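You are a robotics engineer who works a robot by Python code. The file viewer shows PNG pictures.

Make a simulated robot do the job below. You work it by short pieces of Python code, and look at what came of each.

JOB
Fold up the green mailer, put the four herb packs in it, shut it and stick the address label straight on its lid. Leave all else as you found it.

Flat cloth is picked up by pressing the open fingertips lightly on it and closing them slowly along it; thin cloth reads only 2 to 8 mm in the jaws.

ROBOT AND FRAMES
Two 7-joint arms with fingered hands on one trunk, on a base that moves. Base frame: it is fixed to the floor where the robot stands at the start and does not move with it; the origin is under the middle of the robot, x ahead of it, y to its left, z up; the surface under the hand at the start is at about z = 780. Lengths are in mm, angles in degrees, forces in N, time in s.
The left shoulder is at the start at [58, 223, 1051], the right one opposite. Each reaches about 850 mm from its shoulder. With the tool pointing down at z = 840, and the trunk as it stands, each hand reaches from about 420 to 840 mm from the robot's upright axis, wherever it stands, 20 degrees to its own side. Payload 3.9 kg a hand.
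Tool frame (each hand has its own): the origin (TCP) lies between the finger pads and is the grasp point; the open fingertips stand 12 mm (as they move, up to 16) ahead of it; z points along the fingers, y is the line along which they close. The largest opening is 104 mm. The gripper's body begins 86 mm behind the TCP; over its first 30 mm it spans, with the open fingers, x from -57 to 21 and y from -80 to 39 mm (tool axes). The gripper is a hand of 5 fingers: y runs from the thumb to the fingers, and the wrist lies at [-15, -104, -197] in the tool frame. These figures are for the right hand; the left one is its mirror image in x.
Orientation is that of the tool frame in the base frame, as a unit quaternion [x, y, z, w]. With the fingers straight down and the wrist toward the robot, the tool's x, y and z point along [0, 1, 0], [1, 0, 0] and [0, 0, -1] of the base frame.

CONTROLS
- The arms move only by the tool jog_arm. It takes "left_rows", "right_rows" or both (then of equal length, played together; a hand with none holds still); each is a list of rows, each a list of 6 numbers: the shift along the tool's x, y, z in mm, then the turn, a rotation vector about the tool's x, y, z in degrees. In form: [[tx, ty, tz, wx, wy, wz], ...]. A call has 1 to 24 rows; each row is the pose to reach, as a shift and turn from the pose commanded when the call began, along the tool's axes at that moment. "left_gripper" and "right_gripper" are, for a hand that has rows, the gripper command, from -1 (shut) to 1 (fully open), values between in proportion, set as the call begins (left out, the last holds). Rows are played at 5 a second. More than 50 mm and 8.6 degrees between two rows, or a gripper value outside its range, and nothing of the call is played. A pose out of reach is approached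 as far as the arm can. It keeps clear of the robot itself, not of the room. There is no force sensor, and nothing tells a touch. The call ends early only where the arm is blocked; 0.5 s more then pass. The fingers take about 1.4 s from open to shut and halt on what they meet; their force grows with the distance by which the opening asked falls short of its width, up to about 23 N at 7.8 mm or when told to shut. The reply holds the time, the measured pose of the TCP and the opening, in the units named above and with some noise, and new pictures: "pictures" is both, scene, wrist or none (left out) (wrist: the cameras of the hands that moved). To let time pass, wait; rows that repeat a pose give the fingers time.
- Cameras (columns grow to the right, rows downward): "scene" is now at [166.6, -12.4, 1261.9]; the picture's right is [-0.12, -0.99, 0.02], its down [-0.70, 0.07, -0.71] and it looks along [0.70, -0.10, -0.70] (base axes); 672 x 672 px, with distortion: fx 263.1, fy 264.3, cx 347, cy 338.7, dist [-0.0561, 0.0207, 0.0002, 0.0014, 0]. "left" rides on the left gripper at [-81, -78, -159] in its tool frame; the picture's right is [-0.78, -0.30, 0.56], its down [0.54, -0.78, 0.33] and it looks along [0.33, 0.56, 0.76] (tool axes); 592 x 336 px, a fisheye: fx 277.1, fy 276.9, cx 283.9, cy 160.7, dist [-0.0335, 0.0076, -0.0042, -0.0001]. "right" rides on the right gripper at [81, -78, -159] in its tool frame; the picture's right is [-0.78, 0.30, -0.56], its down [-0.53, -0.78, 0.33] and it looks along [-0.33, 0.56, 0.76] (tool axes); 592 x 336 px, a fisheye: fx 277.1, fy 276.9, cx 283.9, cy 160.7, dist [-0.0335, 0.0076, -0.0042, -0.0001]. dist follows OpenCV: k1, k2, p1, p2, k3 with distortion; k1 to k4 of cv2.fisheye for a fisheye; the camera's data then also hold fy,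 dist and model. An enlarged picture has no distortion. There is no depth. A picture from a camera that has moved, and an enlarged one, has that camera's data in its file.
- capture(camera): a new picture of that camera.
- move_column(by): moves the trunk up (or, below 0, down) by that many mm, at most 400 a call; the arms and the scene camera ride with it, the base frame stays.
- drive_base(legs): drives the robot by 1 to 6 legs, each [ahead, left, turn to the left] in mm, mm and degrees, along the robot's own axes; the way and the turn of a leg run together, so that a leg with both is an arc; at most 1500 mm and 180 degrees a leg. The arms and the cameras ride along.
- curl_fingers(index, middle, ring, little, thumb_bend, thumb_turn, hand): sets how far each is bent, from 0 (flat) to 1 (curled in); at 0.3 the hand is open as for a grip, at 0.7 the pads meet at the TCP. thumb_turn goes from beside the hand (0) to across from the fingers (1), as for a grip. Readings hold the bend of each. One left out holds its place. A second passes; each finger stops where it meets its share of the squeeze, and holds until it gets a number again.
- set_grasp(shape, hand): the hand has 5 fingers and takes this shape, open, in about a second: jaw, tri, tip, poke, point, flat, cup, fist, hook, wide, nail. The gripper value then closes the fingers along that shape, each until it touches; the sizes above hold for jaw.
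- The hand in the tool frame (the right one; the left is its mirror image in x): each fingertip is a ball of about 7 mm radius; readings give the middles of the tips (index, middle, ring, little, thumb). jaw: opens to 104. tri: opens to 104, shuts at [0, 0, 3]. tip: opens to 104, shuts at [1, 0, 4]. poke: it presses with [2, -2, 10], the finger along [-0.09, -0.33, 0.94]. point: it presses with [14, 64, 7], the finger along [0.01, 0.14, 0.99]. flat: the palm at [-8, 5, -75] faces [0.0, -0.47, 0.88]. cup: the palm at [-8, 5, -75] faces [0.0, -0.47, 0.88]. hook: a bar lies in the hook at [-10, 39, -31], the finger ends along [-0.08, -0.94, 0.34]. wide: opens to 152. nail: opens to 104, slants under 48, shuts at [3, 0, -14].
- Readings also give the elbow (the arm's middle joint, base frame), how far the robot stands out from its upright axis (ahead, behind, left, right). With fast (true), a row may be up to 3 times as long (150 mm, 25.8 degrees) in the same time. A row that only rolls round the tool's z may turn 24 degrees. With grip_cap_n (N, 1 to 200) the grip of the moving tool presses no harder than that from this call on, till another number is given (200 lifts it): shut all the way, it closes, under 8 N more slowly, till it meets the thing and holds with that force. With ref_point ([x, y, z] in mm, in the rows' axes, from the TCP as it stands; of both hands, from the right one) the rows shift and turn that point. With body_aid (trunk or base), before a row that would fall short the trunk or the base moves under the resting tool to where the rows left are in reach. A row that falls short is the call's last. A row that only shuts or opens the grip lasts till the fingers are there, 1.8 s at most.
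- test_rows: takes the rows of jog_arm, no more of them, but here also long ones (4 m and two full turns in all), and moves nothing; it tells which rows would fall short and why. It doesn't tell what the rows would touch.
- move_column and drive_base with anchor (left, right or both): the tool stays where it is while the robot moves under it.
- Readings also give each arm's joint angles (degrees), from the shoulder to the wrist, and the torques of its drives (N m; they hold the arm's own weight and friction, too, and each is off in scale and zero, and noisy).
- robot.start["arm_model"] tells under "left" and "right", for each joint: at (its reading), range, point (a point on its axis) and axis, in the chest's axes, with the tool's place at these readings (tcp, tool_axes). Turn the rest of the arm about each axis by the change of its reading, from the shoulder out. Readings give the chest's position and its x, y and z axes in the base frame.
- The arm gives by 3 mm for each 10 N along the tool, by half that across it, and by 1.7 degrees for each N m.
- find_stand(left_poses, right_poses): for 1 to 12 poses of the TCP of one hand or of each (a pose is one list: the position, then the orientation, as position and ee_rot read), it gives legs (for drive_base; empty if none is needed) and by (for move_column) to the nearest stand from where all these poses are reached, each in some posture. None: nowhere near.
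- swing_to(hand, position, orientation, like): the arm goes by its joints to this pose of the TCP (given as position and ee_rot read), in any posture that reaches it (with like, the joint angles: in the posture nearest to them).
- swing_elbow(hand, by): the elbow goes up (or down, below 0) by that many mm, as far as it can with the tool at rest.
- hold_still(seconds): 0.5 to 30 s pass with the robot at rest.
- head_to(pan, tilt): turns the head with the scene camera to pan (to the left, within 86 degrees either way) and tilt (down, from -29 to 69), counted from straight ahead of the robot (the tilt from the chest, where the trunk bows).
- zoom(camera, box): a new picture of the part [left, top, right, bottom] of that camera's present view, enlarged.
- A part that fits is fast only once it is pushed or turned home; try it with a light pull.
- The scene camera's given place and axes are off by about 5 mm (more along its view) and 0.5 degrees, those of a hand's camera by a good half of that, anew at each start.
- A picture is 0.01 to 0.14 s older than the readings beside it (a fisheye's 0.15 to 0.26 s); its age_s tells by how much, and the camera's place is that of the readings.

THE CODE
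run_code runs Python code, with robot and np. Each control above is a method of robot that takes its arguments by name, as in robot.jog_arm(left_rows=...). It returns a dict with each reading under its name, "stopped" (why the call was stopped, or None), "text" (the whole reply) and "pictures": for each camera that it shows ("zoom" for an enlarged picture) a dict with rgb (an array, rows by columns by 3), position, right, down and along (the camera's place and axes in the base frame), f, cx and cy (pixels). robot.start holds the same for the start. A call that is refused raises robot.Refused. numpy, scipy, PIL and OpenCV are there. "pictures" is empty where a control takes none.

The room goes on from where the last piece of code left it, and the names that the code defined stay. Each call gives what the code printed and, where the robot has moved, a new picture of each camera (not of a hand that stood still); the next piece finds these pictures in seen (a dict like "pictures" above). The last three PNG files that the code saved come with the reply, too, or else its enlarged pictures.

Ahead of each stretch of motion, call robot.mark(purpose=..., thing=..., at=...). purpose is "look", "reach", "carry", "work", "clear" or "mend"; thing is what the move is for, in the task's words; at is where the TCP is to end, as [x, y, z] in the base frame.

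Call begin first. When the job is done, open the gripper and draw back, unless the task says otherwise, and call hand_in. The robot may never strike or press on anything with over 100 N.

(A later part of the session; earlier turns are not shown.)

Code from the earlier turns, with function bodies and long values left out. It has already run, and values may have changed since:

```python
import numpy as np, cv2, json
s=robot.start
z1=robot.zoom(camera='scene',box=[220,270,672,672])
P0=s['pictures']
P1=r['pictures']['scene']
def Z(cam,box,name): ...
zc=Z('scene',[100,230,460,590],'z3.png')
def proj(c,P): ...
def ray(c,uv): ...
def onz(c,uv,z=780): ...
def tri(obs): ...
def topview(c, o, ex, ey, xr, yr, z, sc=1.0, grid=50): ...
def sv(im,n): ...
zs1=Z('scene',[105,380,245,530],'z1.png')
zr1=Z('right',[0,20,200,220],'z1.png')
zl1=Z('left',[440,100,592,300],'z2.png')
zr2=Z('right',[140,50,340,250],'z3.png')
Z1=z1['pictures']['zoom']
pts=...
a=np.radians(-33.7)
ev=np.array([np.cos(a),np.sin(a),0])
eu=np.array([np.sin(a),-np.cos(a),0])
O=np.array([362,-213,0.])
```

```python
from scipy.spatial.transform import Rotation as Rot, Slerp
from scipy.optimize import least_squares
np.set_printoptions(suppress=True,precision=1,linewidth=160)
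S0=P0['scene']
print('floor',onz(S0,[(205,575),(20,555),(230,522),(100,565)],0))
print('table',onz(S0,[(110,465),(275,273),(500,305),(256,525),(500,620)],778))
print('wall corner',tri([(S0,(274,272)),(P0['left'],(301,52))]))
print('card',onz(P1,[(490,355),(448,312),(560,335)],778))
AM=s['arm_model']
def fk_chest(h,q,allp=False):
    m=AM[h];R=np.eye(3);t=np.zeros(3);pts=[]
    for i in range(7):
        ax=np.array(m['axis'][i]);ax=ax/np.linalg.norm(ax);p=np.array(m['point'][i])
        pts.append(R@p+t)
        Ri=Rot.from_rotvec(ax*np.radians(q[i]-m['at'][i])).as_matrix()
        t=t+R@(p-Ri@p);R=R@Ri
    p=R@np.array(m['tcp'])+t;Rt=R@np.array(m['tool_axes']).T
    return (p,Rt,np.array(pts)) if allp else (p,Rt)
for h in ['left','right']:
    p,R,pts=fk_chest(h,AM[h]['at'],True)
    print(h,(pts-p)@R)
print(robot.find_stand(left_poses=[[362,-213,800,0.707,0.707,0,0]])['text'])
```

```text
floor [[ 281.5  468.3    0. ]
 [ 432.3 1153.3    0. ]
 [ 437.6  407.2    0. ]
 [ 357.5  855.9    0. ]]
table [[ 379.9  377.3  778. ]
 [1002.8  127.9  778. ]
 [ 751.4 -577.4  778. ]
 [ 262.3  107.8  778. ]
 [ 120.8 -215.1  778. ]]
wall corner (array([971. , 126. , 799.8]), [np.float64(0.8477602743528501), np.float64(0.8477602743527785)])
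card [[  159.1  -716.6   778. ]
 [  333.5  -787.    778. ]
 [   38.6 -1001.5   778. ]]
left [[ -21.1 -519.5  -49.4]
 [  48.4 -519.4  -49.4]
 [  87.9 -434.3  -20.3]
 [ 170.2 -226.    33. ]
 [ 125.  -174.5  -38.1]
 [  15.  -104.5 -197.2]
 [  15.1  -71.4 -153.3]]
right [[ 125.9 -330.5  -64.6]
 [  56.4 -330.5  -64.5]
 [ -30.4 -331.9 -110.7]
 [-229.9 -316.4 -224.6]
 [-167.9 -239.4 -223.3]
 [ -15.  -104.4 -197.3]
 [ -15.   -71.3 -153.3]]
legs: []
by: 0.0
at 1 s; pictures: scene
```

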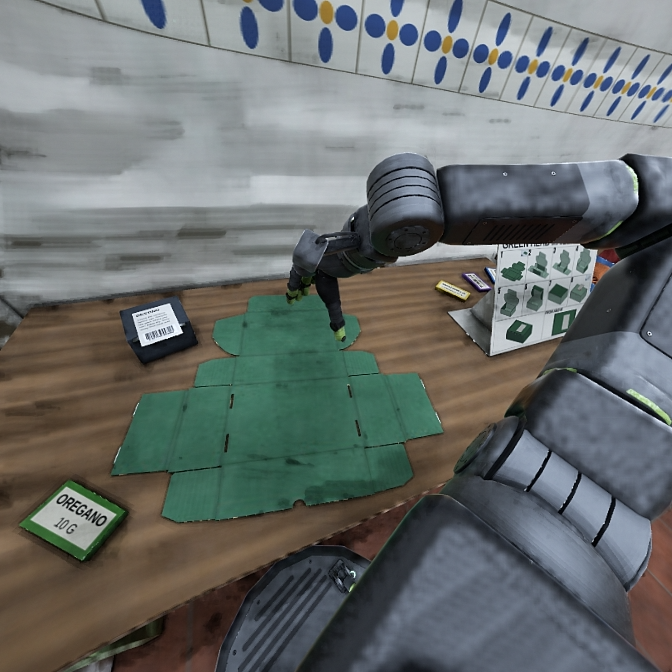

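```python
RD=np.array([[0,1,0],[1,0,0],[0,0,-1.]]).T   # tool down, fingers ahead
def Rz(d): return Rot.from_euler('z',d,degrees=True).as_matrix()
def Ry(d): return Rot.from_euler('y',d,degrees=True).as_matrix()
def Rx(d): return Rot.from_euler('x',d,degrees=True).as_matrix()
def ori(yaw,pitch=0,roll=0):
    # yaw: to the left; pitch: tool z swings toward tool y (hand flatter); roll: about the horizontal finger direction
    return Rz(yaw)@Rx(roll)@Ry(-pitch)@RD
def ik(h,p,R,q0,w=0.02,qn=None):
    rg=np.array(AM[h]['range']);mid=rg.mean(1);half=(rg[:,1]-rg[:,0])/2
    def f(q):
        pp,RR=fk_chest(h,q)
        return np.r_[pp-p,Rot.from_matrix(RR@R.T).as_rotvec()*200,w*100*((q-mid)/half)**3]
    r=least_squares(f,np.clip(q0,rg[:,0]+.1,rg[:,1]-.1),bounds=(rg[:,0],rg[:,1]),max_nfev=60)
    e=f(r.x);return r.x,np.linalg.norm(e[:6]),np.min(np.minimum(r.x-rg[:,0],rg[:,1]-r.x))
Cp=np.array(s['chest position']);CR=np.array(s['chest axes']).T
poses={'front':(40,-165,10,0,25),'frontup':(40,-30,70,0,0),'side':(298,0,10,75,25),'roll':(120,0,70,90,0),'rollhi':(120,0,170,90,20),'hold':(60,20,12,60,0),'tuck':(0,370,10,0,20),'lidside':(130,330,10,60,30),'ear':(126,130,50,90,0),'earf':(160,-90,50,30,0)}
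for D in [440,500,560]:
  for dz in [0,100,200]:
    out=[]
    for k,(u,v,z,yaw,pt) in poses.items():
        p=CR.T@(np.array([D+v,-u,780+z-dz])-Cp);R=CR.T@ori(yaw,pt)
        q,e,m=ik('right',p,R,np.array([20,70,0,100,60,-40,40.]))
        out.append(f"{k}:{m:.0f}" if e<3 else f"{k}:X{e:.0f}")
    print(D,dz,' '.join(out))
```

```text
440 0 front:X15 frontup:13 side:39 roll:34 rollhi:36 hold:29 tuck:9 lidside:X13 ear:38 earf:X17
440 100 front:10 frontup:16 side:40 roll:38 rollhi:36 hold:36 tuck:X23 lidside:X34 ear:43 earf:2
440 200 front:28 frontup:24 side:39 roll:46 rollhi:42 hold:48 tuck:X61 lidside:X67 ear:46 earf:14
500 0 front:0 frontup:24 side:37 roll:42 rollhi:38 hold:43 tuck:X49 lidside:X55 ear:33 earf:7
500 100 front:13 frontup:23 side:38 roll:47 rollhi:42 hold:49 tuck:X73 lidside:X76 ear:38 earf:12
500 200 front:30 frontup:28 side:36 roll:51 rollhi:45 hold:51 tuck:X110 lidside:X109 ear:18 earf:24
560 0 front:6 frontup:34 side:34 roll:38 rollhi:34 hold:54 tuck:X100 lidside:X99 ear:X10 earf:19
560 100 front:18 frontup:32 side:34 roll:43 rollhi:38 hold:50 tuck:X125 lidside:X121 ear:X18 earf:24
560 200 front:35 frontup:36 side:22 roll:47 rollhi:40 hold:44 tuck:X161 lidside:X153 ear:X36 earf:35
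at 1 s; pictures: none, as the robot has not moved
```

```python
robot.mark(purpose='look',thing='room beside the robot',at=[389,-280,985])
r=robot.head_to(pan=86,tilt=50)
P2=r['pictures']['scene']
sv(topview(P2,(0,0),(0,-1),(1,0),(-1500,300),(-900,900),0,0.45,200),'z1.png')
```

```text
at 4 s; pictures: scene, z1.png
```

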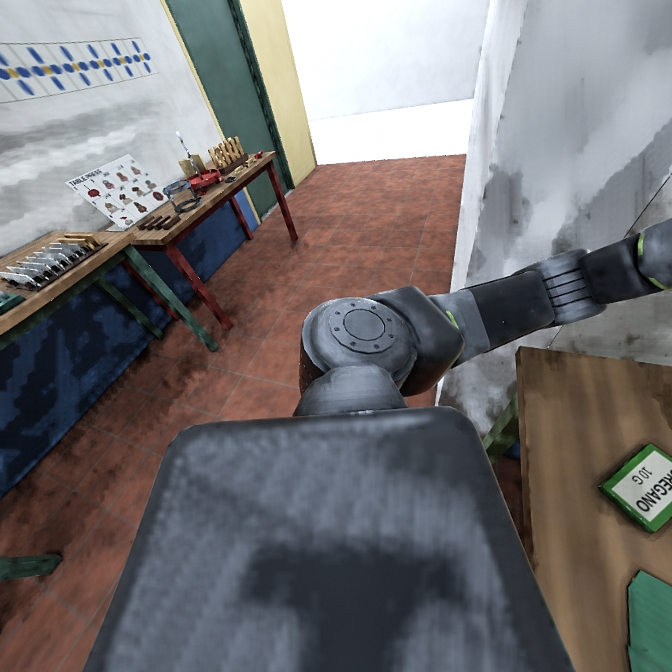

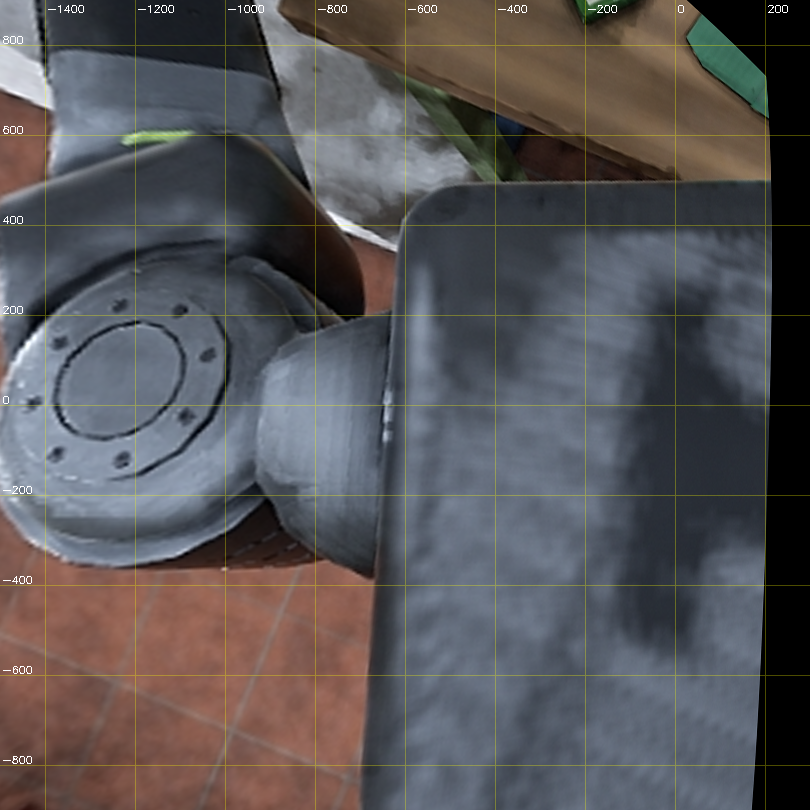

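```python
print(onz(P2,[(55,570),(213,350),(228,328)],0))
robot.mark(purpose='reach',thing='green mailer',at=[131,-396,985])
r=robot.drive_base(legs=[[-51,42,-33.7]])
print(r['stopped'],r['robot x, y, heading'])
r=robot.move_column(by=110,anchor='both')
print(r['stopped'])
r=robot.head_to(pan=0,tilt=52)
print(r['text'])
```

```text
[[-1420.7   115.2     0. ]
 [ -989.9  1226.8     0. ]
 [ -922.6  1415.7    -0. ]]
None [-35.1, 56.4, -33.6]
None
time_s: 10.5
left_position: [543.5, -121.7, 1000.7]
left_ee_rot: [0.881, 0.474, 0.0, -0.001]
left_finger_gap: 103.6
left_shape: jaw
left_bend: [0.3, 0.3, 0.3, 0.3, 0.3, 0.97]
left_fingertips: [[-6.6, 58.0, 3.4], [10.8, 59.1, 4.3], [28.0, 59.5, -0.5], [43.0, 58.3, -18.6], [0.4, -59.5, 2.1]]
left_joint angles: [61.1, 25.9, -36.5, 95.5, 33.5, -97.8, 35.4]
left_joint torques: [21.48, 1.85, 5.13, 3.61, -0.2, 0.73, -0.01]
left_elbow: [397.4, 191.7, 1028.4]
right_position: [134.8, -395.6, 985.1]
right_ee_rot: [0.881, 0.474, 0.0, -0.001]
right_finger_gap: 103.7
right_shape: jaw
right_bend: [0.3, 0.3, 0.3, 0.3, 0.3, 0.97]
right_fingertips: [[6.0, 57.8, 2.9], [-10.9, 58.7, 3.8], [-27.6, 58.5, 0.4], [-42.9, 57.0, -18.8], [-0.7, -58.9, 1.8]]
right_joint angles: [-22.1, 120.2, 16.6, 136.3, 61.1, -47.6, 78.6]
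right_joint torques: [7.71, 7.81, 5.13, -2.75, -0.54, 0.22, 0.03]
right_elbow: [-220.2, -428.0, 1314.9]
trunk travel left (down, up): [-285.0, 106.0]
robot x, y, heading: [-35.1, 56.3, -33.6]
stands out: [655.0, 376.0, 433.0, 584.0]
chest position: [-49.4, 61.6, 1170.1]
chest axes: [[0.8332, -0.5512, -0.0434], [0.5518, 0.834, 0.0007], [0.0358, -0.0246, 0.9991]]
head pan, tilt: [0.1, 52.0]
at 11 s; pictures: scene, right, left
```

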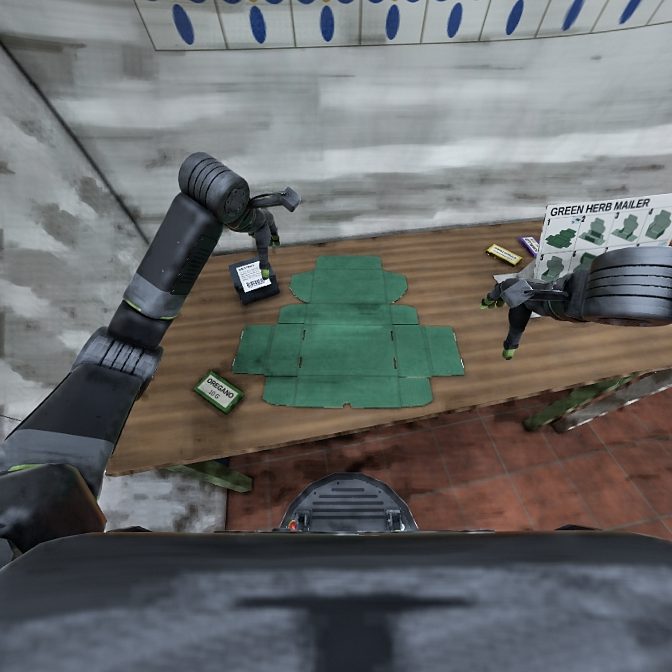

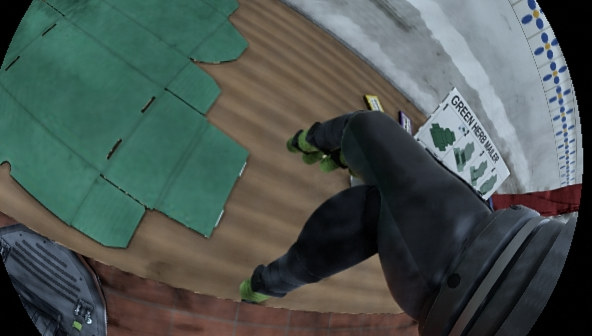

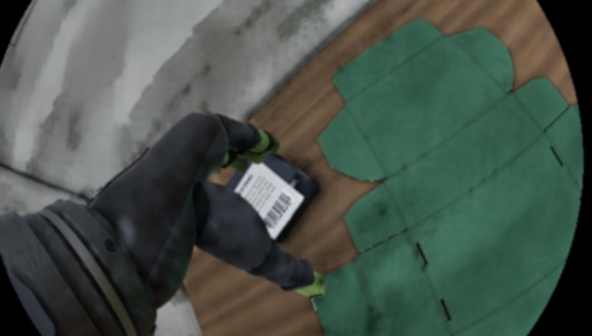

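```python
P3=dict(seen)
YAW0=-33.7; RW=Rz(YAW0); ZT=778.0
def W(u,v,z): return np.array([362,-213,ZT])+u*eu+v*ev+np.array([0,0,z])
def toW(p):
    d=np.array(p,float)-np.array([362,-213,ZT]); return np.stack([d@eu,d@ev,d[...,2]],-1)
def OR(yaw=0,pitch=0,roll=0): return RW@ori(yaw,pitch,roll)
last=r; cmd={}
def meas(h,r=None):
    r=r or last
    return np.array(r[h+'_position'],float),Rot.from_quat(r[h+'_ee_rot']).as_matrix()
def sync(hs=('left','right')):
    for h in hs: cmd[h]=meas(h)
sync()
def tips(h,r=None):
    r=r or last; p,R=meas(h,r); return toW(p+np.array(r[h+'_fingertips'])@R.T)
def ang(R):
    M=RW.T@R@RD.T; z,x,y=Rot.from_matrix(M).as_euler('ZXY',degrees=True); return np.array([z,-y,x])
def rep(hs=('left','right')):
    print('t',last['time_s'],'stopped',last['stopped'])
    for h in hs:
        p,R=meas(h)
        print(h,'tcp',toW(p),'ypr',ang(R),'err',toW(p)-toW(cmd[h][0]),'gap',last[h+'_finger_gap'],'bend',last[h+'_bend'])
        print('   tips',tips(h).round(1).tolist())
        print('   q',last[h+'_joint angles'],'elb',toW(last[h+'_elbow']),'tq',last[h+'_joint torques'])
def interp(a,b,n):
    sl=Slerp([0,1],Rot.from_matrix([a[1],b[1]]))
    return [(a[0]+(b[0]-a[0])*t,sl(t).as_matrix()) for t in np.arange(1,n+1)/n]
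def nsteps(a,b,st,sa=8.0):
    return max(1,int(np.ceil(max(np.linalg.norm(b[0]-a[0])/st,np.degrees(Rot.from_matrix(a[1].T@b[1]).magnitude())/sa)-1e-6)))
def path(h,wps,st=45,start=None):
    a=start or cmd[h];out=[]
    for w in wps:
        b=(np.array(w[0],float),w[1]); out+=interp(a,b,nsteps(a,b,w[2] if len(w)>2 else st)); a=b
    return out
def rows(h,ps):
    p0,R0=cmd[h]
    return [list(map(float,np.r_[R0.T@(p-p0),Rot.from_matrix(R0.T@R).as_rotvec(degrees=True)])) for p,R in ps]
def stretch(h,ps,n):
    if len(ps)==n: return ps
    full=[cmd[h]]+ps;out=[]
    for t in np.arange(1,n+1)/n*len(ps):
        i=min(int(t),len(ps)-1);f=t-i
        sl=Slerp([0,1],Rot.from_matrix([full[i][1],full[i+1][1]]))
        out.append((full[i][0]+(full[i+1][0]-full[i][0])*f,sl(min(f,1)).as_matrix()))
    return out
def play(left=None,right=None,lg=None,rg=None,**kw):
    global last
    ps={h:p for h,p in (('left',left),('right',right)) if p}
    n=max(len(p) for p in ps.values()); ps={h:stretch(h,p,n) for h,p in ps.items()}
    nc=int(np.ceil(n/24)); m=int(np.ceil(n/nc))
    for i in range(0,n,m):
        a=dict(kw)
        for h,p in ps.items(): a[h+'_rows']=rows(h,p[i:i+m])
        if i==0:
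            if lg is not None: a['left_gripper']=lg
            if rg is not None: a['right_gripper']=rg
        last=robot.jog_arm(**a)
        for h,p in ps.items(): cmd[h]=p[i:i+m][-1]
        if last['stopped']:
            print('STOPPED',last['stopped']); sync(ps.keys()); return False
    return True
def test(left=None,right=None):
    a={}
    for h,p in (('left',left),('right',right)):
        if p:
            idx=np.unique(np.linspace(0,len(p)-1,min(24,len(p))).round().astype(int)); a[h+'_rows']=rows(h,[p[i] for i in idx])
    if len(a)==2 and len(a['left_rows'])!=len(a['right_rows']):
        for k in a: print(k,robot.test_rows(**{k:a[k]})['text'])
    else: print(robot.test_rows(**a)['text'])
def at(tip,u,v,z,R): return (W(u,v,z)-R@np.array(tip,float),R)
def mark(pu,th,p): robot.mark(purpose=pu,thing=th,at=[float(round(x)) for x in p])
def do(r):
    global last; last=r
    if r['stopped']: print('STOPPED',r['stopped'])
    return r
def TV(c,xr,yr,z=1.5,sc=2,grid=50): return topview(c,O,eu,ev,xr,yr,ZT+z,sc,grid)
mark('reach','front wall of the mailer',W(40,-175,20))
do(robot.set_grasp(shape='nail',hand='right'))
rep()
zs=Z('scene',[220,240,480,430],'z1.png')
sv(TV(zs,(-330,330),(-200,420),1.5,1.5),'z1.png')
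sv(TV(P3['right'],(-330,330),(-200,420),1.5,1.5),'z2.png')
sv(TV(P3['left'],(-330,330),(-200,420),1.5,1.5),'z3.png')
```

```text
t 11.4 stopped None
left tcp [-176.7  100.3  222.8] ypr [ 0.3 -0.1  0.1] err [0.  0.  0.1] gap 103.6 bend [0.3, 0.3, 0.3, 0.3, 0.3, 0.97]
   tips [[-170.3, 158.4, 219.3], [-187.7, 159.4, 218.4], [-204.9, 159.7, 223.2], [-219.9, 158.5, 241.3], [-176.8, 40.8, 220.8]]
   q [61.1, 25.9, -36.5, 95.5, 33.5, -97.8, 35.4] elb [-356.3 -195.1  250.4] tq [21.75, 1.78, 5.27, 3.62, -0.21, 0.75, 0.02]
right tcp [277.9 -87.8 207.2] ypr [ 0.3 -0.1  0.1] err [-0.1 -0.1  0.1] gap 97.6 bend [0.31, 0.9, 0.92, 0.92, 0.3, 0.97]
   tips [[277.7, -29.7, 205.0], [286.4, -89.9, 250.2], [302.9, -95.4, 256.8], [314.0, -96.7, 263.4], [278.9, -146.7, 205.5]]
   q [-22.0, 120.2, 16.6, 136.4, 61.1, -47.6, 78.6] elb [ 502.4 -366.2  538.9] tq [7.46, 7.65, 5.21, -2.52, -0.52, 0.18, 0.05]
at 12 s; pictures: scene, right, z1.png, z2.png, z3.png
```

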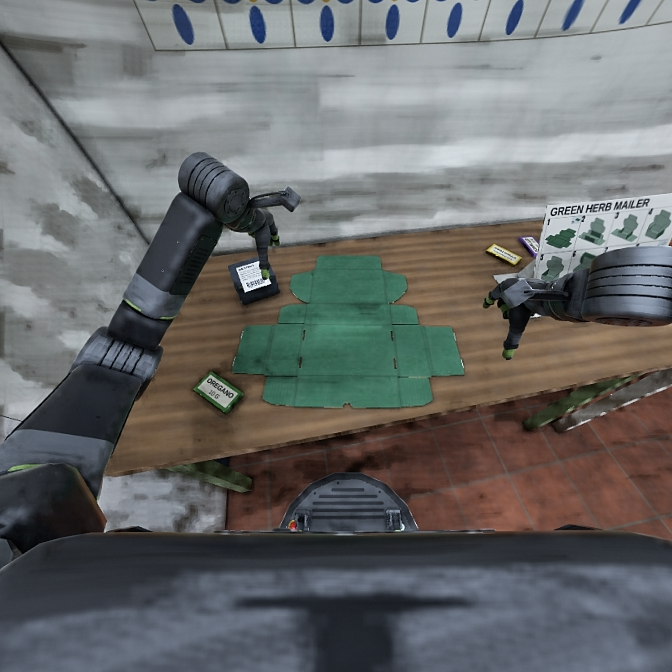

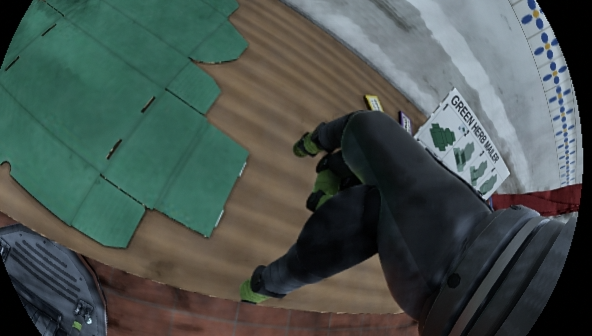

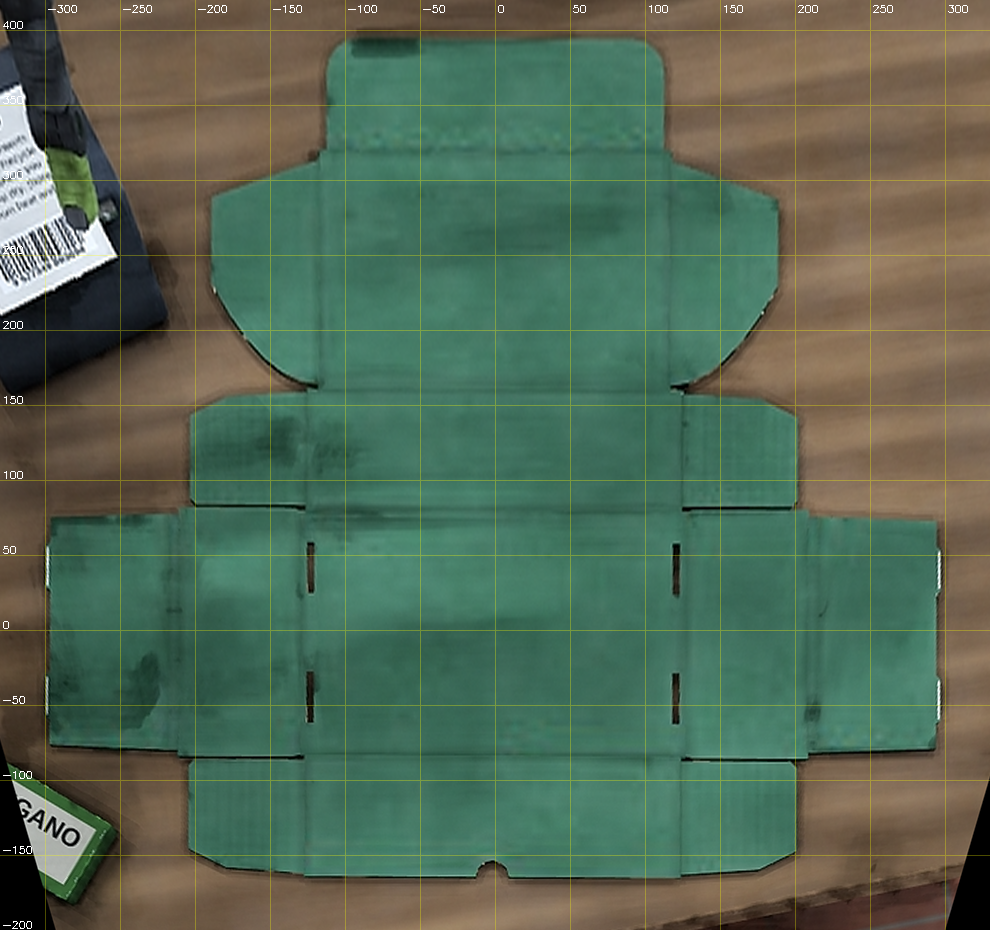

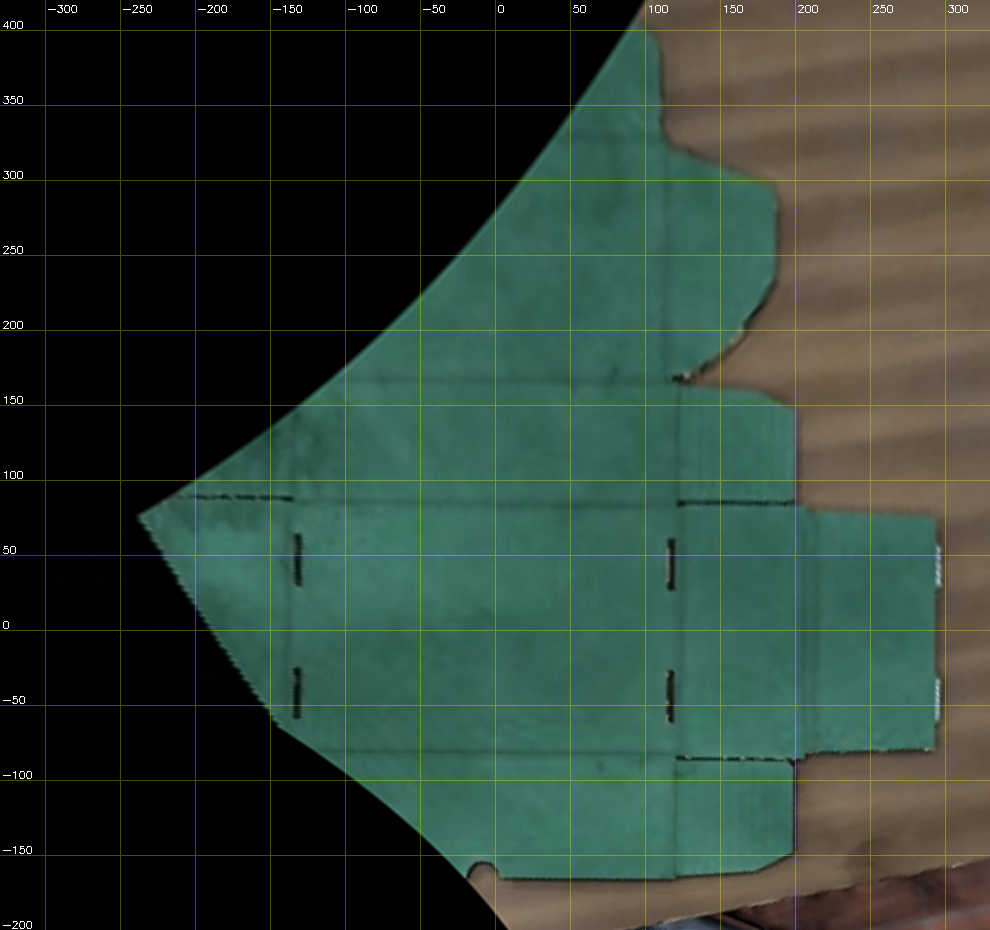

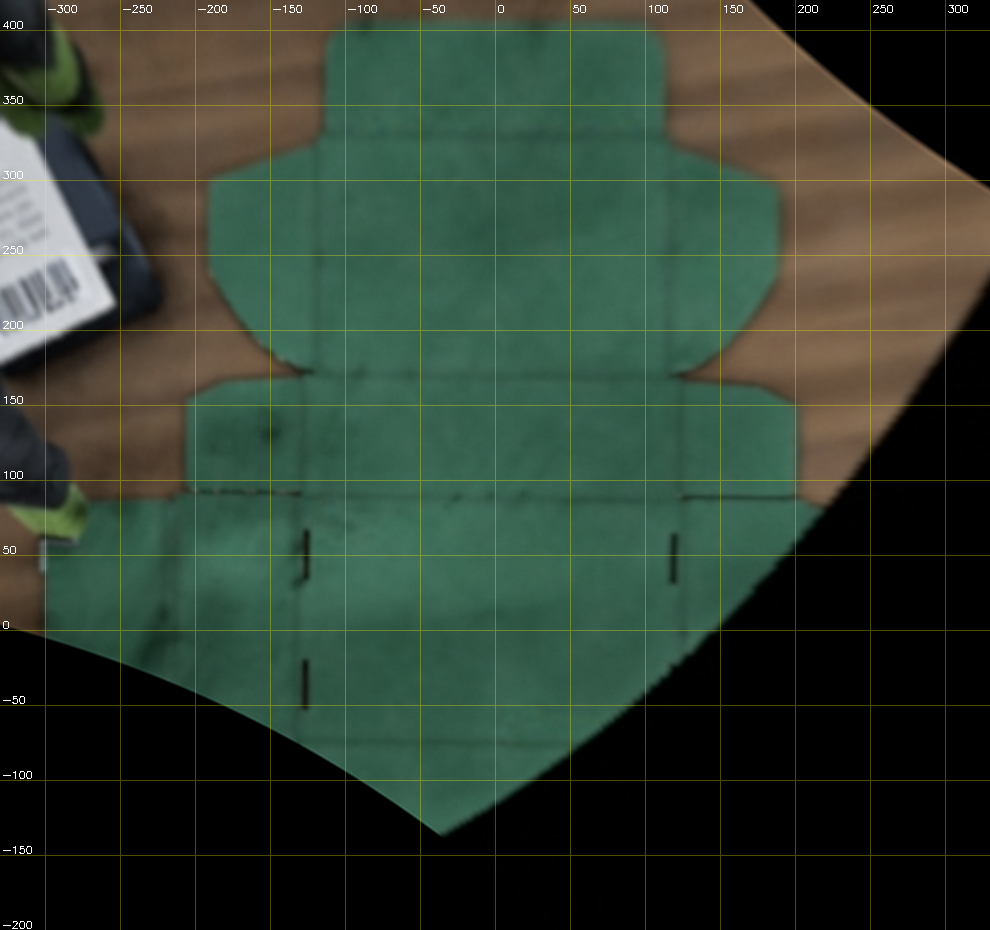

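```python
RL=OR(-70,-1,0); RR=OR(0,15,0)
pl=path('left',[(W(-110,35,45),RL)]); pr=path('right',[(W(80,-165,45),RR)])
test(pl,pr)
mark('reach','front wall of the mailer',pr[-1][0])
play(pl,pr,rg=-0.33)
rep()
print(last['right_fingertips'])
```

```text
left_rows every row is in reach
left fingertips at the last pose, as now bent (base frame): [[432.0, -194.0, 819.0], [448.0, -199.0, 818.0], [465.0, -204.0, 822.0], [480.0, -205.0, 841.0], [466.0, -82.0, 822.0]]
right_rows right hand would fall short: row 2, 3, 4, 5, 6 (row 2: joint 4 at its end (1 is at the shoulder); short by 20.0 mm and 1.0 degrees; another posture of the arm reaches the last pose; with body_aid the robot looks for a place from which the rows are in reach)
right fingertips at the last pose, as now bent (base frame): [[228.0, -218.0, 837.0], [162.0, -185.0, 868.0], [149.0, -196.0, 875.0], [140.0, -203.0, 881.0], [133.0, -155.0, 806.0]]
t 16.1 stopped None
left tcp [-155.4   77.4  163.4] ypr [-23.1  -0.3   0.2] err [-45.4  42.4 118.4] gap 103.6 bend [0.3, 0.3, 0.3, 0.3, 0.3, 0.97]
   tips [[-126.6, 128.2, 159.7], [-142.2, 136.0, 158.8], [-157.8, 143.1, 163.7], [-172.0, 148.0, 181.9], [-179.0, 22.8, 161.6]]
   q [53.1, 29.5, -36.5, 97.6, 44.3, -85.2, 16.1] elb [-377.2 -222.5  218.1] tq [20.55, 3.37, 5.66, 3.8, -0.06, 0.79, 0.0]
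right tcp [ 224.5 -106.3  165.7] ypr [ 0.1  3.6 -0. ] err [144.5  58.7 120.7] gap 33.5 bend [0.69, 0.93, 0.95, 0.96, 0.49, 1.0]
   tips [[223.1, -83.1, 181.5], [233.7, -113.5, 211.7], [249.7, -116.8, 220.0], [262.0, -118.0, 227.5], [224.1, -132.2, 178.4]]
   q [-41.4, 125.6, 27.4, 143.8, 38.9, -57.0, 103.8] elb [ 481.6 -307.7  519.3] tq [8.41, 4.68, 4.6, -1.31, -0.63, -0.15, 0.06]
[[1.4, 24.2, -14.3], [-9.2, -4.3, -46.4], [-25.2, -7.1, -54.9], [-37.5, -7.8, -62.4], [0.4, -25.0, -14.3]]
at 16 s; pictures: scene, right, left
```

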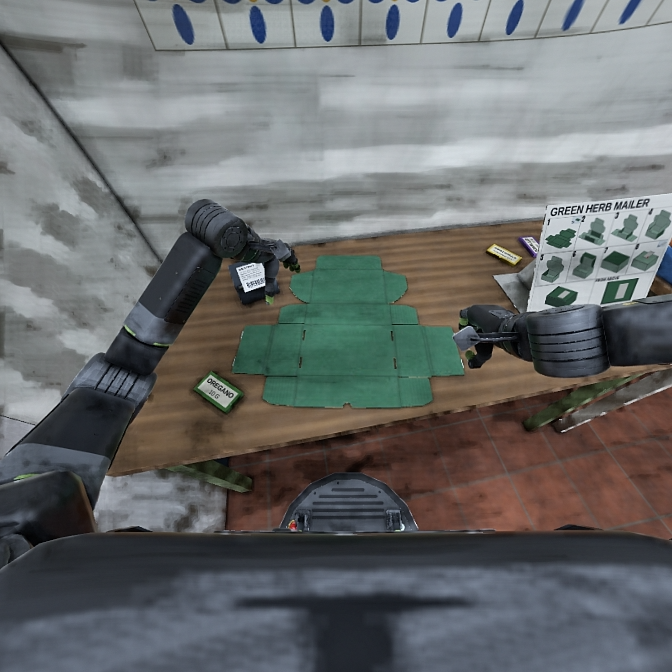

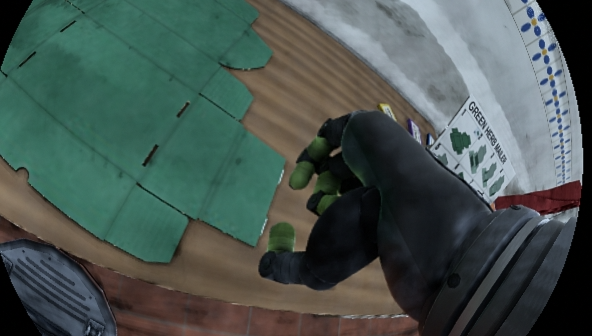

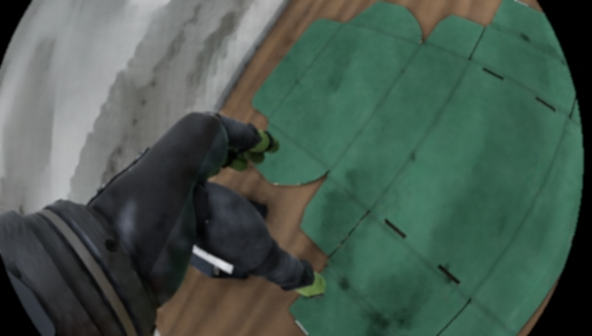

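```python
print(last['text']); print([k for k in last.keys()])
P4=dict(seen)
zt=Z('right',[240,205,330,295],'z1.png')
zi=Z('right',[270,120,350,200],'z2.png')
zs4=Z('scene',[440,290,530,380],'z3.png')
t=robot.test_rows(right_rows=[[0,0,50,0,0,0]]);print(t.keys())
```

```text
time_s: 16.1
left_position: [512.6, -126.7, 941.4]
left_ee_rot: [0.958, 0.286, 0.001, -0.003]
left_finger_gap: 103.6
left_shape: jaw
left_bend: [0.3, 0.3, 0.3, 0.3, 0.3, 0.97]
left_fingertips: [[-6.6, 58.0, 3.4], [10.8, 59.1, 4.3], [28.0, 59.5, -0.5], [43.0, 58.3, -18.6], [0.4, -59.5, 2.1]]
left_joint angles: [53.1, 29.5, -36.5, 97.6, 44.3, -85.2, 16.1]
left_joint torques: [20.55, 3.37, 5.66, 3.8, -0.06, 0.79, 0.0]
left_elbow: [386.2, 224.3, 996.1]
right_position: [149.0, -340.8, 943.7]
right_ee_rot: [0.881, 0.472, 0.015, 0.028]
right_finger_gap: 33.5
right_shape: nail
right_bend: [0.69, 0.93, 0.95, 0.96, 0.49, 1.0]
right_fingertips: [[1.4, 24.2, -14.3], [-9.2, -4.3, -46.4], [-25.2, -7.1, -54.9], [-37.5, -7.8, -62.4], [0.4, -25.0, -14.3]]
right_joint angles: [-41.4, 125.6, 27.4, 143.8, 38.9, -57.0, 103.8]
right_joint torques: [8.41, 4.68, 4.6, -1.31, -0.63, -0.15, 0.06]
right_elbow: [-161.2, -442.9, 1297.3]
right hand out of reach, approached as far as the arm can: row 3 (row 3: joint 4 at its end (1 is at the shoulder); short by 21.0 mm and 1.0 degrees)
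left joints allow a turn about the tool's z of: [120.0, -60.0]
right joints allow a turn about the tool's z of: [0.0, -340.0]
trunk travel left (down, up): [-285.0, 106.0]
robot x, y, heading: [-35.1, 56.3, -33.6]
stands out: [636.0, 376.0, 452.0, 559.0]
chest position: [-49.3, 61.9, 1170.1]
chest axes: [[0.8332, -0.5512, -0.0434], [0.5518, 0.834, 0.0005], [0.0359, -0.0244, 0.9991]]
head pan, tilt: [0.1, 52.0]
['stopped', 'text', 'time_s', 'left_position', 'left_ee_rot', 'left_finger_gap', 'left_shape', 'left_bend', 'left_fingertips', 'left_joint angles', 'left_joint torques', 'left_elbow', 'right_position', 'right_ee_rot', 'right_finger_gap', 'right_shape', 'right_bend', 'right_fingertips', 'right_joint angles', 'right_joint torques', 'right_elbow', 'right hand out of reach, approached as far as the arm can', "left joints allow a turn about the tool's z of", "right joints allow a turn about the tool's z of", 'trunk travel left (down, up)', 'robot x, y, heading', 'stands out', 'chest position', 'chest axes', 'head pan, tilt', 'pictures']
dict_keys(['stopped', 'text', 'every row is in reach', 'right fingertips at the last pose, as now bent (base frame)', 'pictures'])
at 16 s; pictures: scene, z1.png, z2.png, z3.png
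```

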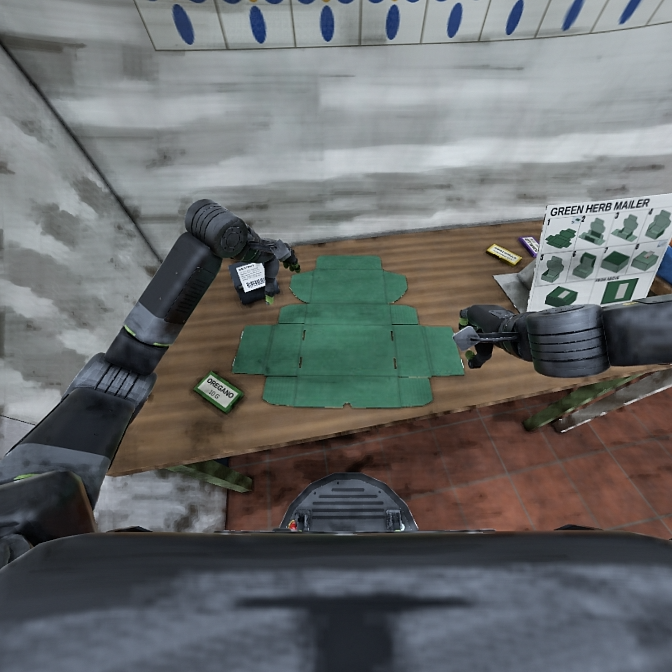

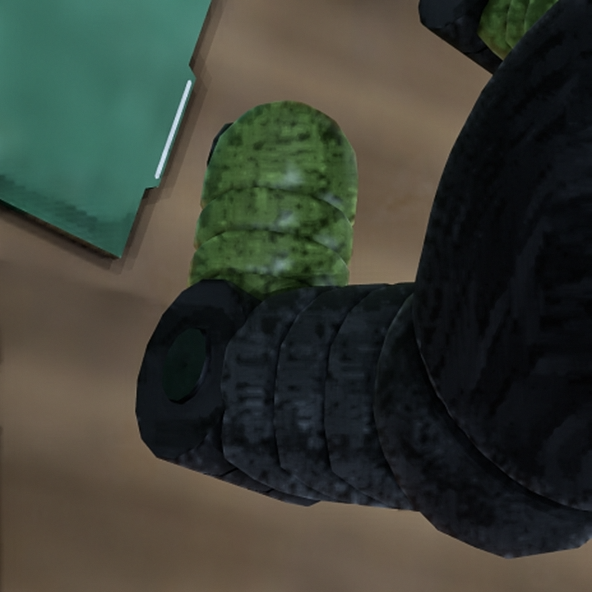

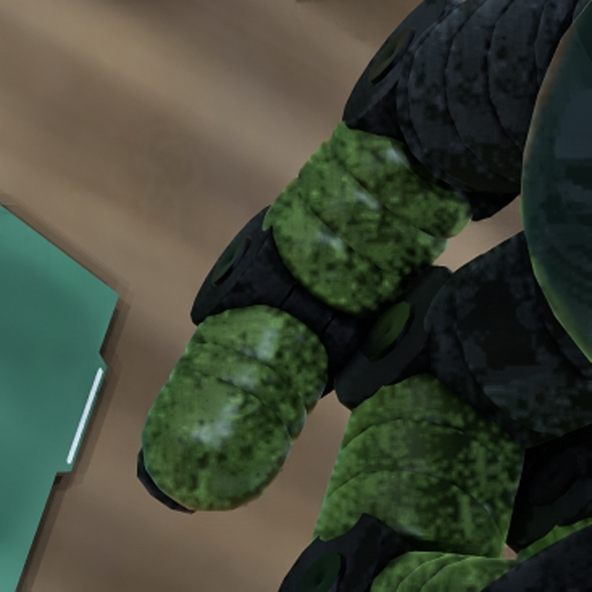

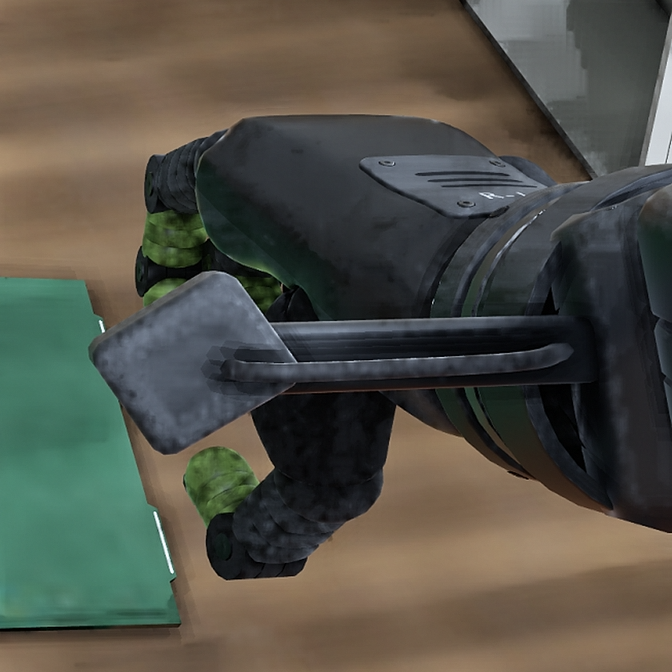

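```python
def totool(h,c,r):
    p,R=meas(h,r); c=dict(c); c['position']=R.T@(c['position']-p)
    for k in ('right','down','along'): c[k]=R.T@c[k]
    return c
ct=totool('right',zt,last); ci=totool('right',zi,last)
print(proj(ct,[0.4,-25,-14.3]),proj(ci,[1.4,24.2,-14.3]),ct['f'],ci['f'])
def onx(c,uv,x):
    d=ray(c,uv)[0];return c['position']+d*(x-c['position'][0])/d[0]
print('thumb ball',onx(ct,(285,172),0.4),'IP',onx(ct,(186,364),9.4))
print('index ball',onx(ci,(212,440),1.4),'DIP',onx(ci,(229,262),11),'PIP',onx(ci,(392,55),15))
# blank outline (right half, mirrored)
half=[(12,-162.5),(126,-162.5),None,(130,-160.5),(178,-157),(203,-144),(203,-90),None,(212,-79),(295.5,-76),(295.5,-60),None,(295.5,-24),(295.5,24),None,(295.5,60),(295.5,76),(214,79),None,(203,90),(203,144),(178,157),(150,159),None,(188,236),(188,289),(120,314),None,(113,326),(113,378),None,(95,396),(0,396)]
def samples():
    P=[];N=[]
    for a,b in zip(half[:-1],half[1:]):
        if a is None or b is None: continue
        a=np.array(a,float);b=np.array(b,float);L=np.linalg.norm(b-a);d=(b-a)/L;n=np.array([d[1],-d[0]])
        for t in np.arange(5,L-4,10):
            for sg in (1,-1): P.append((a+d*t)*[sg,1]);N.append(n*[sg,1])
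    return np.array(P),np.array(N)
SP,SN=samples()
def green(rgb):
    f=rgb.astype(np.float32)+8; return (f[...,1]-f[...,0])/(f[...,1]+f[...,0])
def edges(c,P,N,z=1.5,rng=14):
    g=green(c['rgb']);ts=np.arange(-rng,rng+.1,0.5);out=[]
    for i,(p,n) in enumerate(zip(P,N)):
        X=np.array([W(*(p+n*t),z) for t in ts]);uv=proj(c,X).astype(np.float32)
        if uv.min()<3 or uv[:,0].max()>g.shape[1]-4 or uv[:,1].max()>g.shape[0]-4: continue
        v=cv2.remap(g,uv[None,:,0],uv[None,:,1],cv2.INTER_LINEAR)[0]
        a,b=np.median(v[:6]),np.median(v[-6:])
        if a<0.15 or b>-0.06: continue
        k=np.where((v[:-1]>(a+b)/2)&(v[1:]<=(a+b)/2))[0]
        if len(k)!=1: continue
        k=k[0];f=(v[k]-(a+b)/2)/(v[k]-v[k+1]);out.append((i,uv[k]+(uv[k+1]-uv[k])*f))
    return out
views=[('scene',Z1),('scene',zc),('scene',zs),('right',P0['right']),('left',P0['left']),('right',P3['right']),('left',P3['left']),('right',P4['right']),('left',P4['left'])]
E=[edges(c,SP,SN) for _,c in views];print([len(e) for e in E])
CAL={k:np.zeros(6) for k in ('scene','left','right')}
def fix(name,c,x=None):
    x=CAL[name] if x is None else x
    M=np.array([c['right'],c['down'],c['along']]).T;c=dict(c)
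    c['position']=c['position']+M@x[:3];M2=M@Rot.from_rotvec(x[3:],degrees=True).as_matrix()
    c['right'],c['down'],c['along']=M2.T;return c
tipobs=[('right',ct,(0.4,-25,-14.3),(285,172)),('right',ci,(1.4,24.2,-14.3),(212,440))]
names=['scene','left','right']
def res(x,parts=False):
    cal={n:x[6*i:6*i+6] for i,n in enumerate(names)};du,dv,da,dz,sc=x[18:23];out=[]
    ca,sa=np.cos(np.radians(da)),np.sin(np.radians(da));M=np.array([[ca,-sa],[sa,ca]])
    for j,((n,c),e) in enumerate(zip(views,E)):
        if not e: continue
        idx=[i for i,_ in e];uv=np.array([u for _,u in e])
        q=toW(onz(fix(n,c,cal[n]),uv,ZT+1.0+dz))[:,:2]-x[23+2*j:25+2*j]
        m=(SP[idx]*(1+sc/100))@M.T+[du,dv]
        out.append(((q-m)*(SN[idx]@M.T)).sum(1)/1.2)
    if parts: return out
    for n,c,p,uv in tipobs: out.append((proj(fix(n,c,cal[n]),p)[0]-uv)/5)
    for n,sp,sa_ in (('scene',4,.4),('left',2,.25),('right',2,.25)): out.append(cal[n]/np.array([sp,sp,sp*1.4,sa_,sa_,sa_]))
    out.append(x[23:]/0.7);out.append([dz/5])
    return np.concatenate(out)
f=least_squares(res,np.zeros(23+2*len(views)),loss='soft_l1')
x=f.x;print(x[:18].reshape(3,6).round(2).tolist(),x[18:23].round(2).tolist(),x[23:]);print([np.std(o).round(2) for o in res(x,True)])
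print(np.sqrt(np.diag(np.linalg.inv(f.jac.T@f.jac)))[18:23].round(2).tolist())
```

```text
[[252.5 225.4]] [[204.4 424.7]] 1571.4 1988.0
thumb ball [  0.4 -19.3 -17.5] IP [  9.4 -43.9 -27. ]
index ball [  1.4  21.5 -16.7] DIP [ 11.   32.5 -26.7] PIP [ 15.   41.9 -50.8]
[144, 142, 158, 66, 51, 60, 52, 57, 56]
[[-3.09, -2.71, -2.65, -0.07, 0.16, 0.24], [2.99, 2.31, -7.67, -0.07, -0.08, 0.1], [-1.88, -1.35, -0.54, -0.34, 0.22, -0.18]] [-2.77, -3.4, -0.54, 6.07, -0.27] [ 0.3 -0.1  0.   0.2 -0.1 -0.5  0.7 -0.4 -0.3 -0.1  0.3 -0.2  1.   2.4 -1.7  0.6 -1.2 -0.3]
[np.float64(0.4), np.float64(0.42), np.float64(0.42), np.float64(0.49), np.float64(0.56), np.float64(0.43), np.float64(0.62), np.float64(0.64), np.float64(0.53)]
[0.94, 1.09, 0.11, 2.06, 0.28]
at 16 s; pictures: none, as the robot has not moved
```

```python
tipobs=[]
f=least_squares(res,np.zeros(23+2*len(views)),loss='soft_l1')
x=f.x;print(x[:18].reshape(3,6).round(2).tolist(),x[18:23].round(2).tolist(),x[23:]);print([np.std(o).round(2) for o in res(x,True)])
print(np.sqrt(np.diag(np.linalg.inv(f.jac.T@f.jac)))[18:23].round(2).tolist())
for i,n in enumerate(names): CAL[n]=x[6*i:6*i+6].copy()
def ok(left=None,right=None,quiet=False):
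    good=True
    for h,p in (('left',left),('right',right)):
        if p:
            idx=np.unique(np.linspace(0,len(p)-1,min(24,len(p))).round().astype(int))
            t=robot.test_rows(**{h+'_rows':rows(h,[p[i] for i in idx])})['text']
            if 'every row is in reach' not in t:
                good=False
                if not quiet: print(h,t.split('\n')[0])
    return good
def play(left=None,right=None,lg=None,rg=None,check=True,**kw):
    global last
    if check and not ok(left,right): raise RuntimeError('not in reach, nothing moved')
    ps={h:p for h,p in (('left',left),('right',right)) if p}
    n=max(len(p) for p in ps.values()); ps={h:stretch(h,p,n) for h,p in ps.items()}
    nc=int(np.ceil(n/24)); m=int(np.ceil(n/nc))
    for i in range(0,n,m):
        a=dict(kw)
        for h,p in ps.items(): a[h+'_rows']=rows(h,p[i:i+m])
        if i==0:
            if lg is not None: a['left_gripper']=lg
            if rg is not None: a['right_gripper']=rg
        last=robot.jog_arm(**a)
        for h,p in ps.items(): cmd[h]=p[i:i+m][-1]
        short=[(k,last[k]) for k in last if 'out of reach' in k or 'short' in k]
        if last['stopped'] or short:
            sync(ps.keys()); rep(); raise RuntimeError(f"ended early {last['stopped']} {short}")
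    return True
sync()
for pt in (0,10):
  for u in (80,40,0):
    RR=OR(0,pt,0)
    pr=path('right',[(W(190,-105,100),meas('right')[1]),(W(u,-155,45),RR),(W(u,-155,12),RR)])
    print(pt,u,ok(right=pr))
```

```text
[[-2.69, -2.75, -2.51, -0.06, 0.15, 0.23], [3.01, 1.79, -7.19, -0.08, -0.08, 0.09], [-0.76, -1.17, 0.33, -0.33, 0.18, -0.18]] [-2.38, -2.65, -0.52, 5.3, -0.11] [ 0.2  0.   0.   0.  -0.2 -0.5  0.7 -0.2 -0.4 -0.   0.5 -0.2  0.9  2.3 -1.3  0.8 -1.  -0.4]
[np.float64(0.4), np.float64(0.42), np.float64(0.43), np.float64(0.49), np.float64(0.56), np.float64(0.42), np.float64(0.62), np.float64(0.64), np.float64(0.53)]
[1.05, 1.11, 0.12, 2.43, 0.29]
right right hand would fall short: row 4, 5, 6 (row 4: joint 1, 2 at its end (1 is at the shoulder); short by 43.0 mm and 1.0 degrees; another posture of the arm reaches the last pose; with body_aid the robot looks for a place from which the rows are in reach)
0 80 False
right right hand would fall short: row 4, 5, 6, 7 (row 4: joint 1, 2 at its end (1 is at the shoulder); short by 38.0 mm and 1.0 degrees; another posture of the arm reaches the last pose; with body_aid the robot looks for a place from which the rows are in reach)
0 40 False
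right right hand would fall short: row 4, 5, 6, 7, 8 (row 4: joint 1, 2 at its end (1 is at the shoulder); short by 35.0 mm and 1.0 degrees; another posture of the arm reaches the last pose; with body_aid the robot looks for a place from which the rows are in reach)
0 0 False
right right hand would fall short: row 3, 4, 5, 6 (row 3: joint 1, 2 at its end (1 is at the shoulder); short by 7.0 mm and 0.0 degrees; another posture of the arm reaches the last pose; with body_aid the robot looks for a place from which the rows are in reach)
10 80 False
right right hand would fall short: row 4, 5, 6, 7 (row 4: joint 1, 2 at its end (1 is at the shoulder); short by 42.0 mm and 2.0 degrees; another posture of the arm reaches the last pose; with body_aid the robot looks for a place from which the rows are in reach)
10 40 False
right right hand would fall short: row 4, 5, 6, 7, 8 (row 4: joint 1, 2 at its end (1 is at the shoulder); short by 39.0 mm and 1.0 degrees; another posture of the arm reaches the last pose; with body_aid the robot looks for a place from which the rows are in reach)
10 0 False
at 16 s; pictures: scene
```

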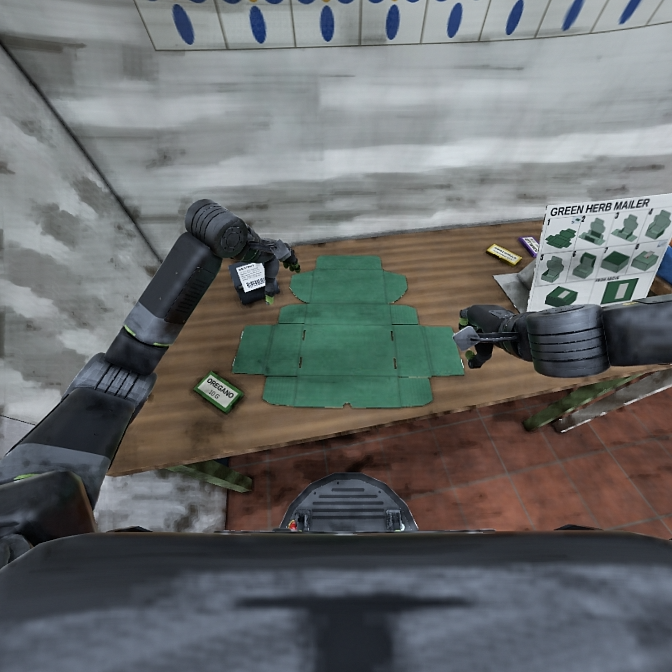

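```python
def chest(r=None):
    r=r or last; return np.array(r['chest position']),np.array(r['chest axes']).T
def ikW(h,p,R,q0,**k):
    Cp,CR=chest(); q,e,m=ik(h,CR.T@(p-Cp),CR.T@R,np.array(q0,float),**k)
    pts=fk_chest(h,q,True)[2]; return q,e,m,toW(pts@CR.T+Cp)
def swivels(h,p,R,q3s=(-80,-60,-40,-20,0,20,40)):
    Cp,CR=chest(); rg=np.array(AM[h]['range']); pc=CR.T@(p-Cp);Rc=CR.T@R
    for q3 in q3s:
        def f(q):
            pp,RR=fk_chest(h,q); return np.r_[pp-pc,Rot.from_matrix(RR@Rc.T).as_rotvec()*200,q[2]-q3]
        r=least_squares(f,[20,50,q3,110,40,-50,40],bounds=(rg[:,0],rg[:,1]),max_nfev=80)
        pts=toW(fk_chest(h,r.x,True)[2]@CR.T+Cp)
        print(r.x,'err',round(np.linalg.norm(r.fun),1),'elbow',pts[3],'wrist',pts[5])
print('shoulders',[toW(fk_chest(h,last[h+'_joint angles'],True)[2]@chest()[1].T+chest()[0])[1] for h in ('left','right')])
swivels('right',W(60,-155,45),OR(0,5))
print()
swivels('right',W(60,-155,45),OR(15,5))
```

```text
shoulders [array([-224.5, -457. ,  390.8]), array([ 221.6, -455.6,  390.9])]
[  40.6   30.5  -80.   134.7    1.3 -104.2   81.9] err 0.0 elbow [ 370.  -271.4  163.3] wrist [  74.9 -276.3  232.4]
[  19.7   23.6  -60.   134.7  -10.7 -102.4   60.1] err 0.0 elbow [ 336.5 -354.2  100.6] wrist [  74.9 -276.2  232.4]
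[ -1.8   5.9 -40.  134.7 -24.3 -93.4  32. ] err 0.0 elbow [ 242.6 -463.9   63.4] wrist [  75.  -276.2  232.4]
[-19.8 -23.  -24.2 134.8 -32.6 -75.5  -0.3] err 4.4 elbow [  86.4 -551.8  107.7] wrist [  76.9 -275.6  232.1]
[-19.3 -23.  -22.1 135.1 -29.6 -75.7  -1.8] err 23.4 elbow [  87.  -549.4  106.6] wrist [  85.1 -272.9  230.6]
[-18.8 -23.  -20.  135.4 -26.5 -76.   -3.5] err 42.3 elbow [  87.6 -546.8  105.5] wrist [  93.8 -270.2  229.2]
[-18.3 -23.  -17.8 135.7 -23.2 -76.5  -5.1] err 61.2 elbow [  88.3 -544.1  104.3] wrist [ 103.  -267.7  227.8]

[ 42.4  37.6 -80.  136.6   6.3 -89.5  71.9] err 0.0 elbow [ 405.  -277.6  184.8] wrist [ 105.8 -268.2  232.4]
[ 22.7  31.6 -60.  136.6   0.6 -90.6  53.4] err 0.0 elbow [ 378.1 -345.8  124.1] wrist [ 105.8 -268.2  232.4]
[  3.1  16.4 -40.  136.6  -7.  -89.2  28.4] err 0.0 elbow [ 301.8 -435.9   73.2] wrist [ 105.8 -268.2  232.4]
[-15.8 -17.1 -20.  136.6 -16.2 -80.6 -12.1] err 0.0 elbow [ 119.1 -535.1   89.4] wrist [ 105.9 -268.2  232.4]
[-17.4 -23.  -15.6 136.7 -14.2 -79.2 -19.9] err 16.6 elbow [  89.  -539.1  102.5] wrist [ 113.7 -265.6  230.8]
[-16.7 -23.  -13.2 136.7 -10.9 -80.  -21.4] err 35.3 elbow [  89.7 -535.7  101.2] wrist [ 122.9 -262.8  228.9]
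[-16.  -23.  -10.7 136.8  -7.6 -80.8 -22.9] err 54.1 elbow [  90.5 -532.2   99.9] wrist [ 132.3 -260.2  226.9]
at 16 s; pictures: none, as the robot has not moved
```

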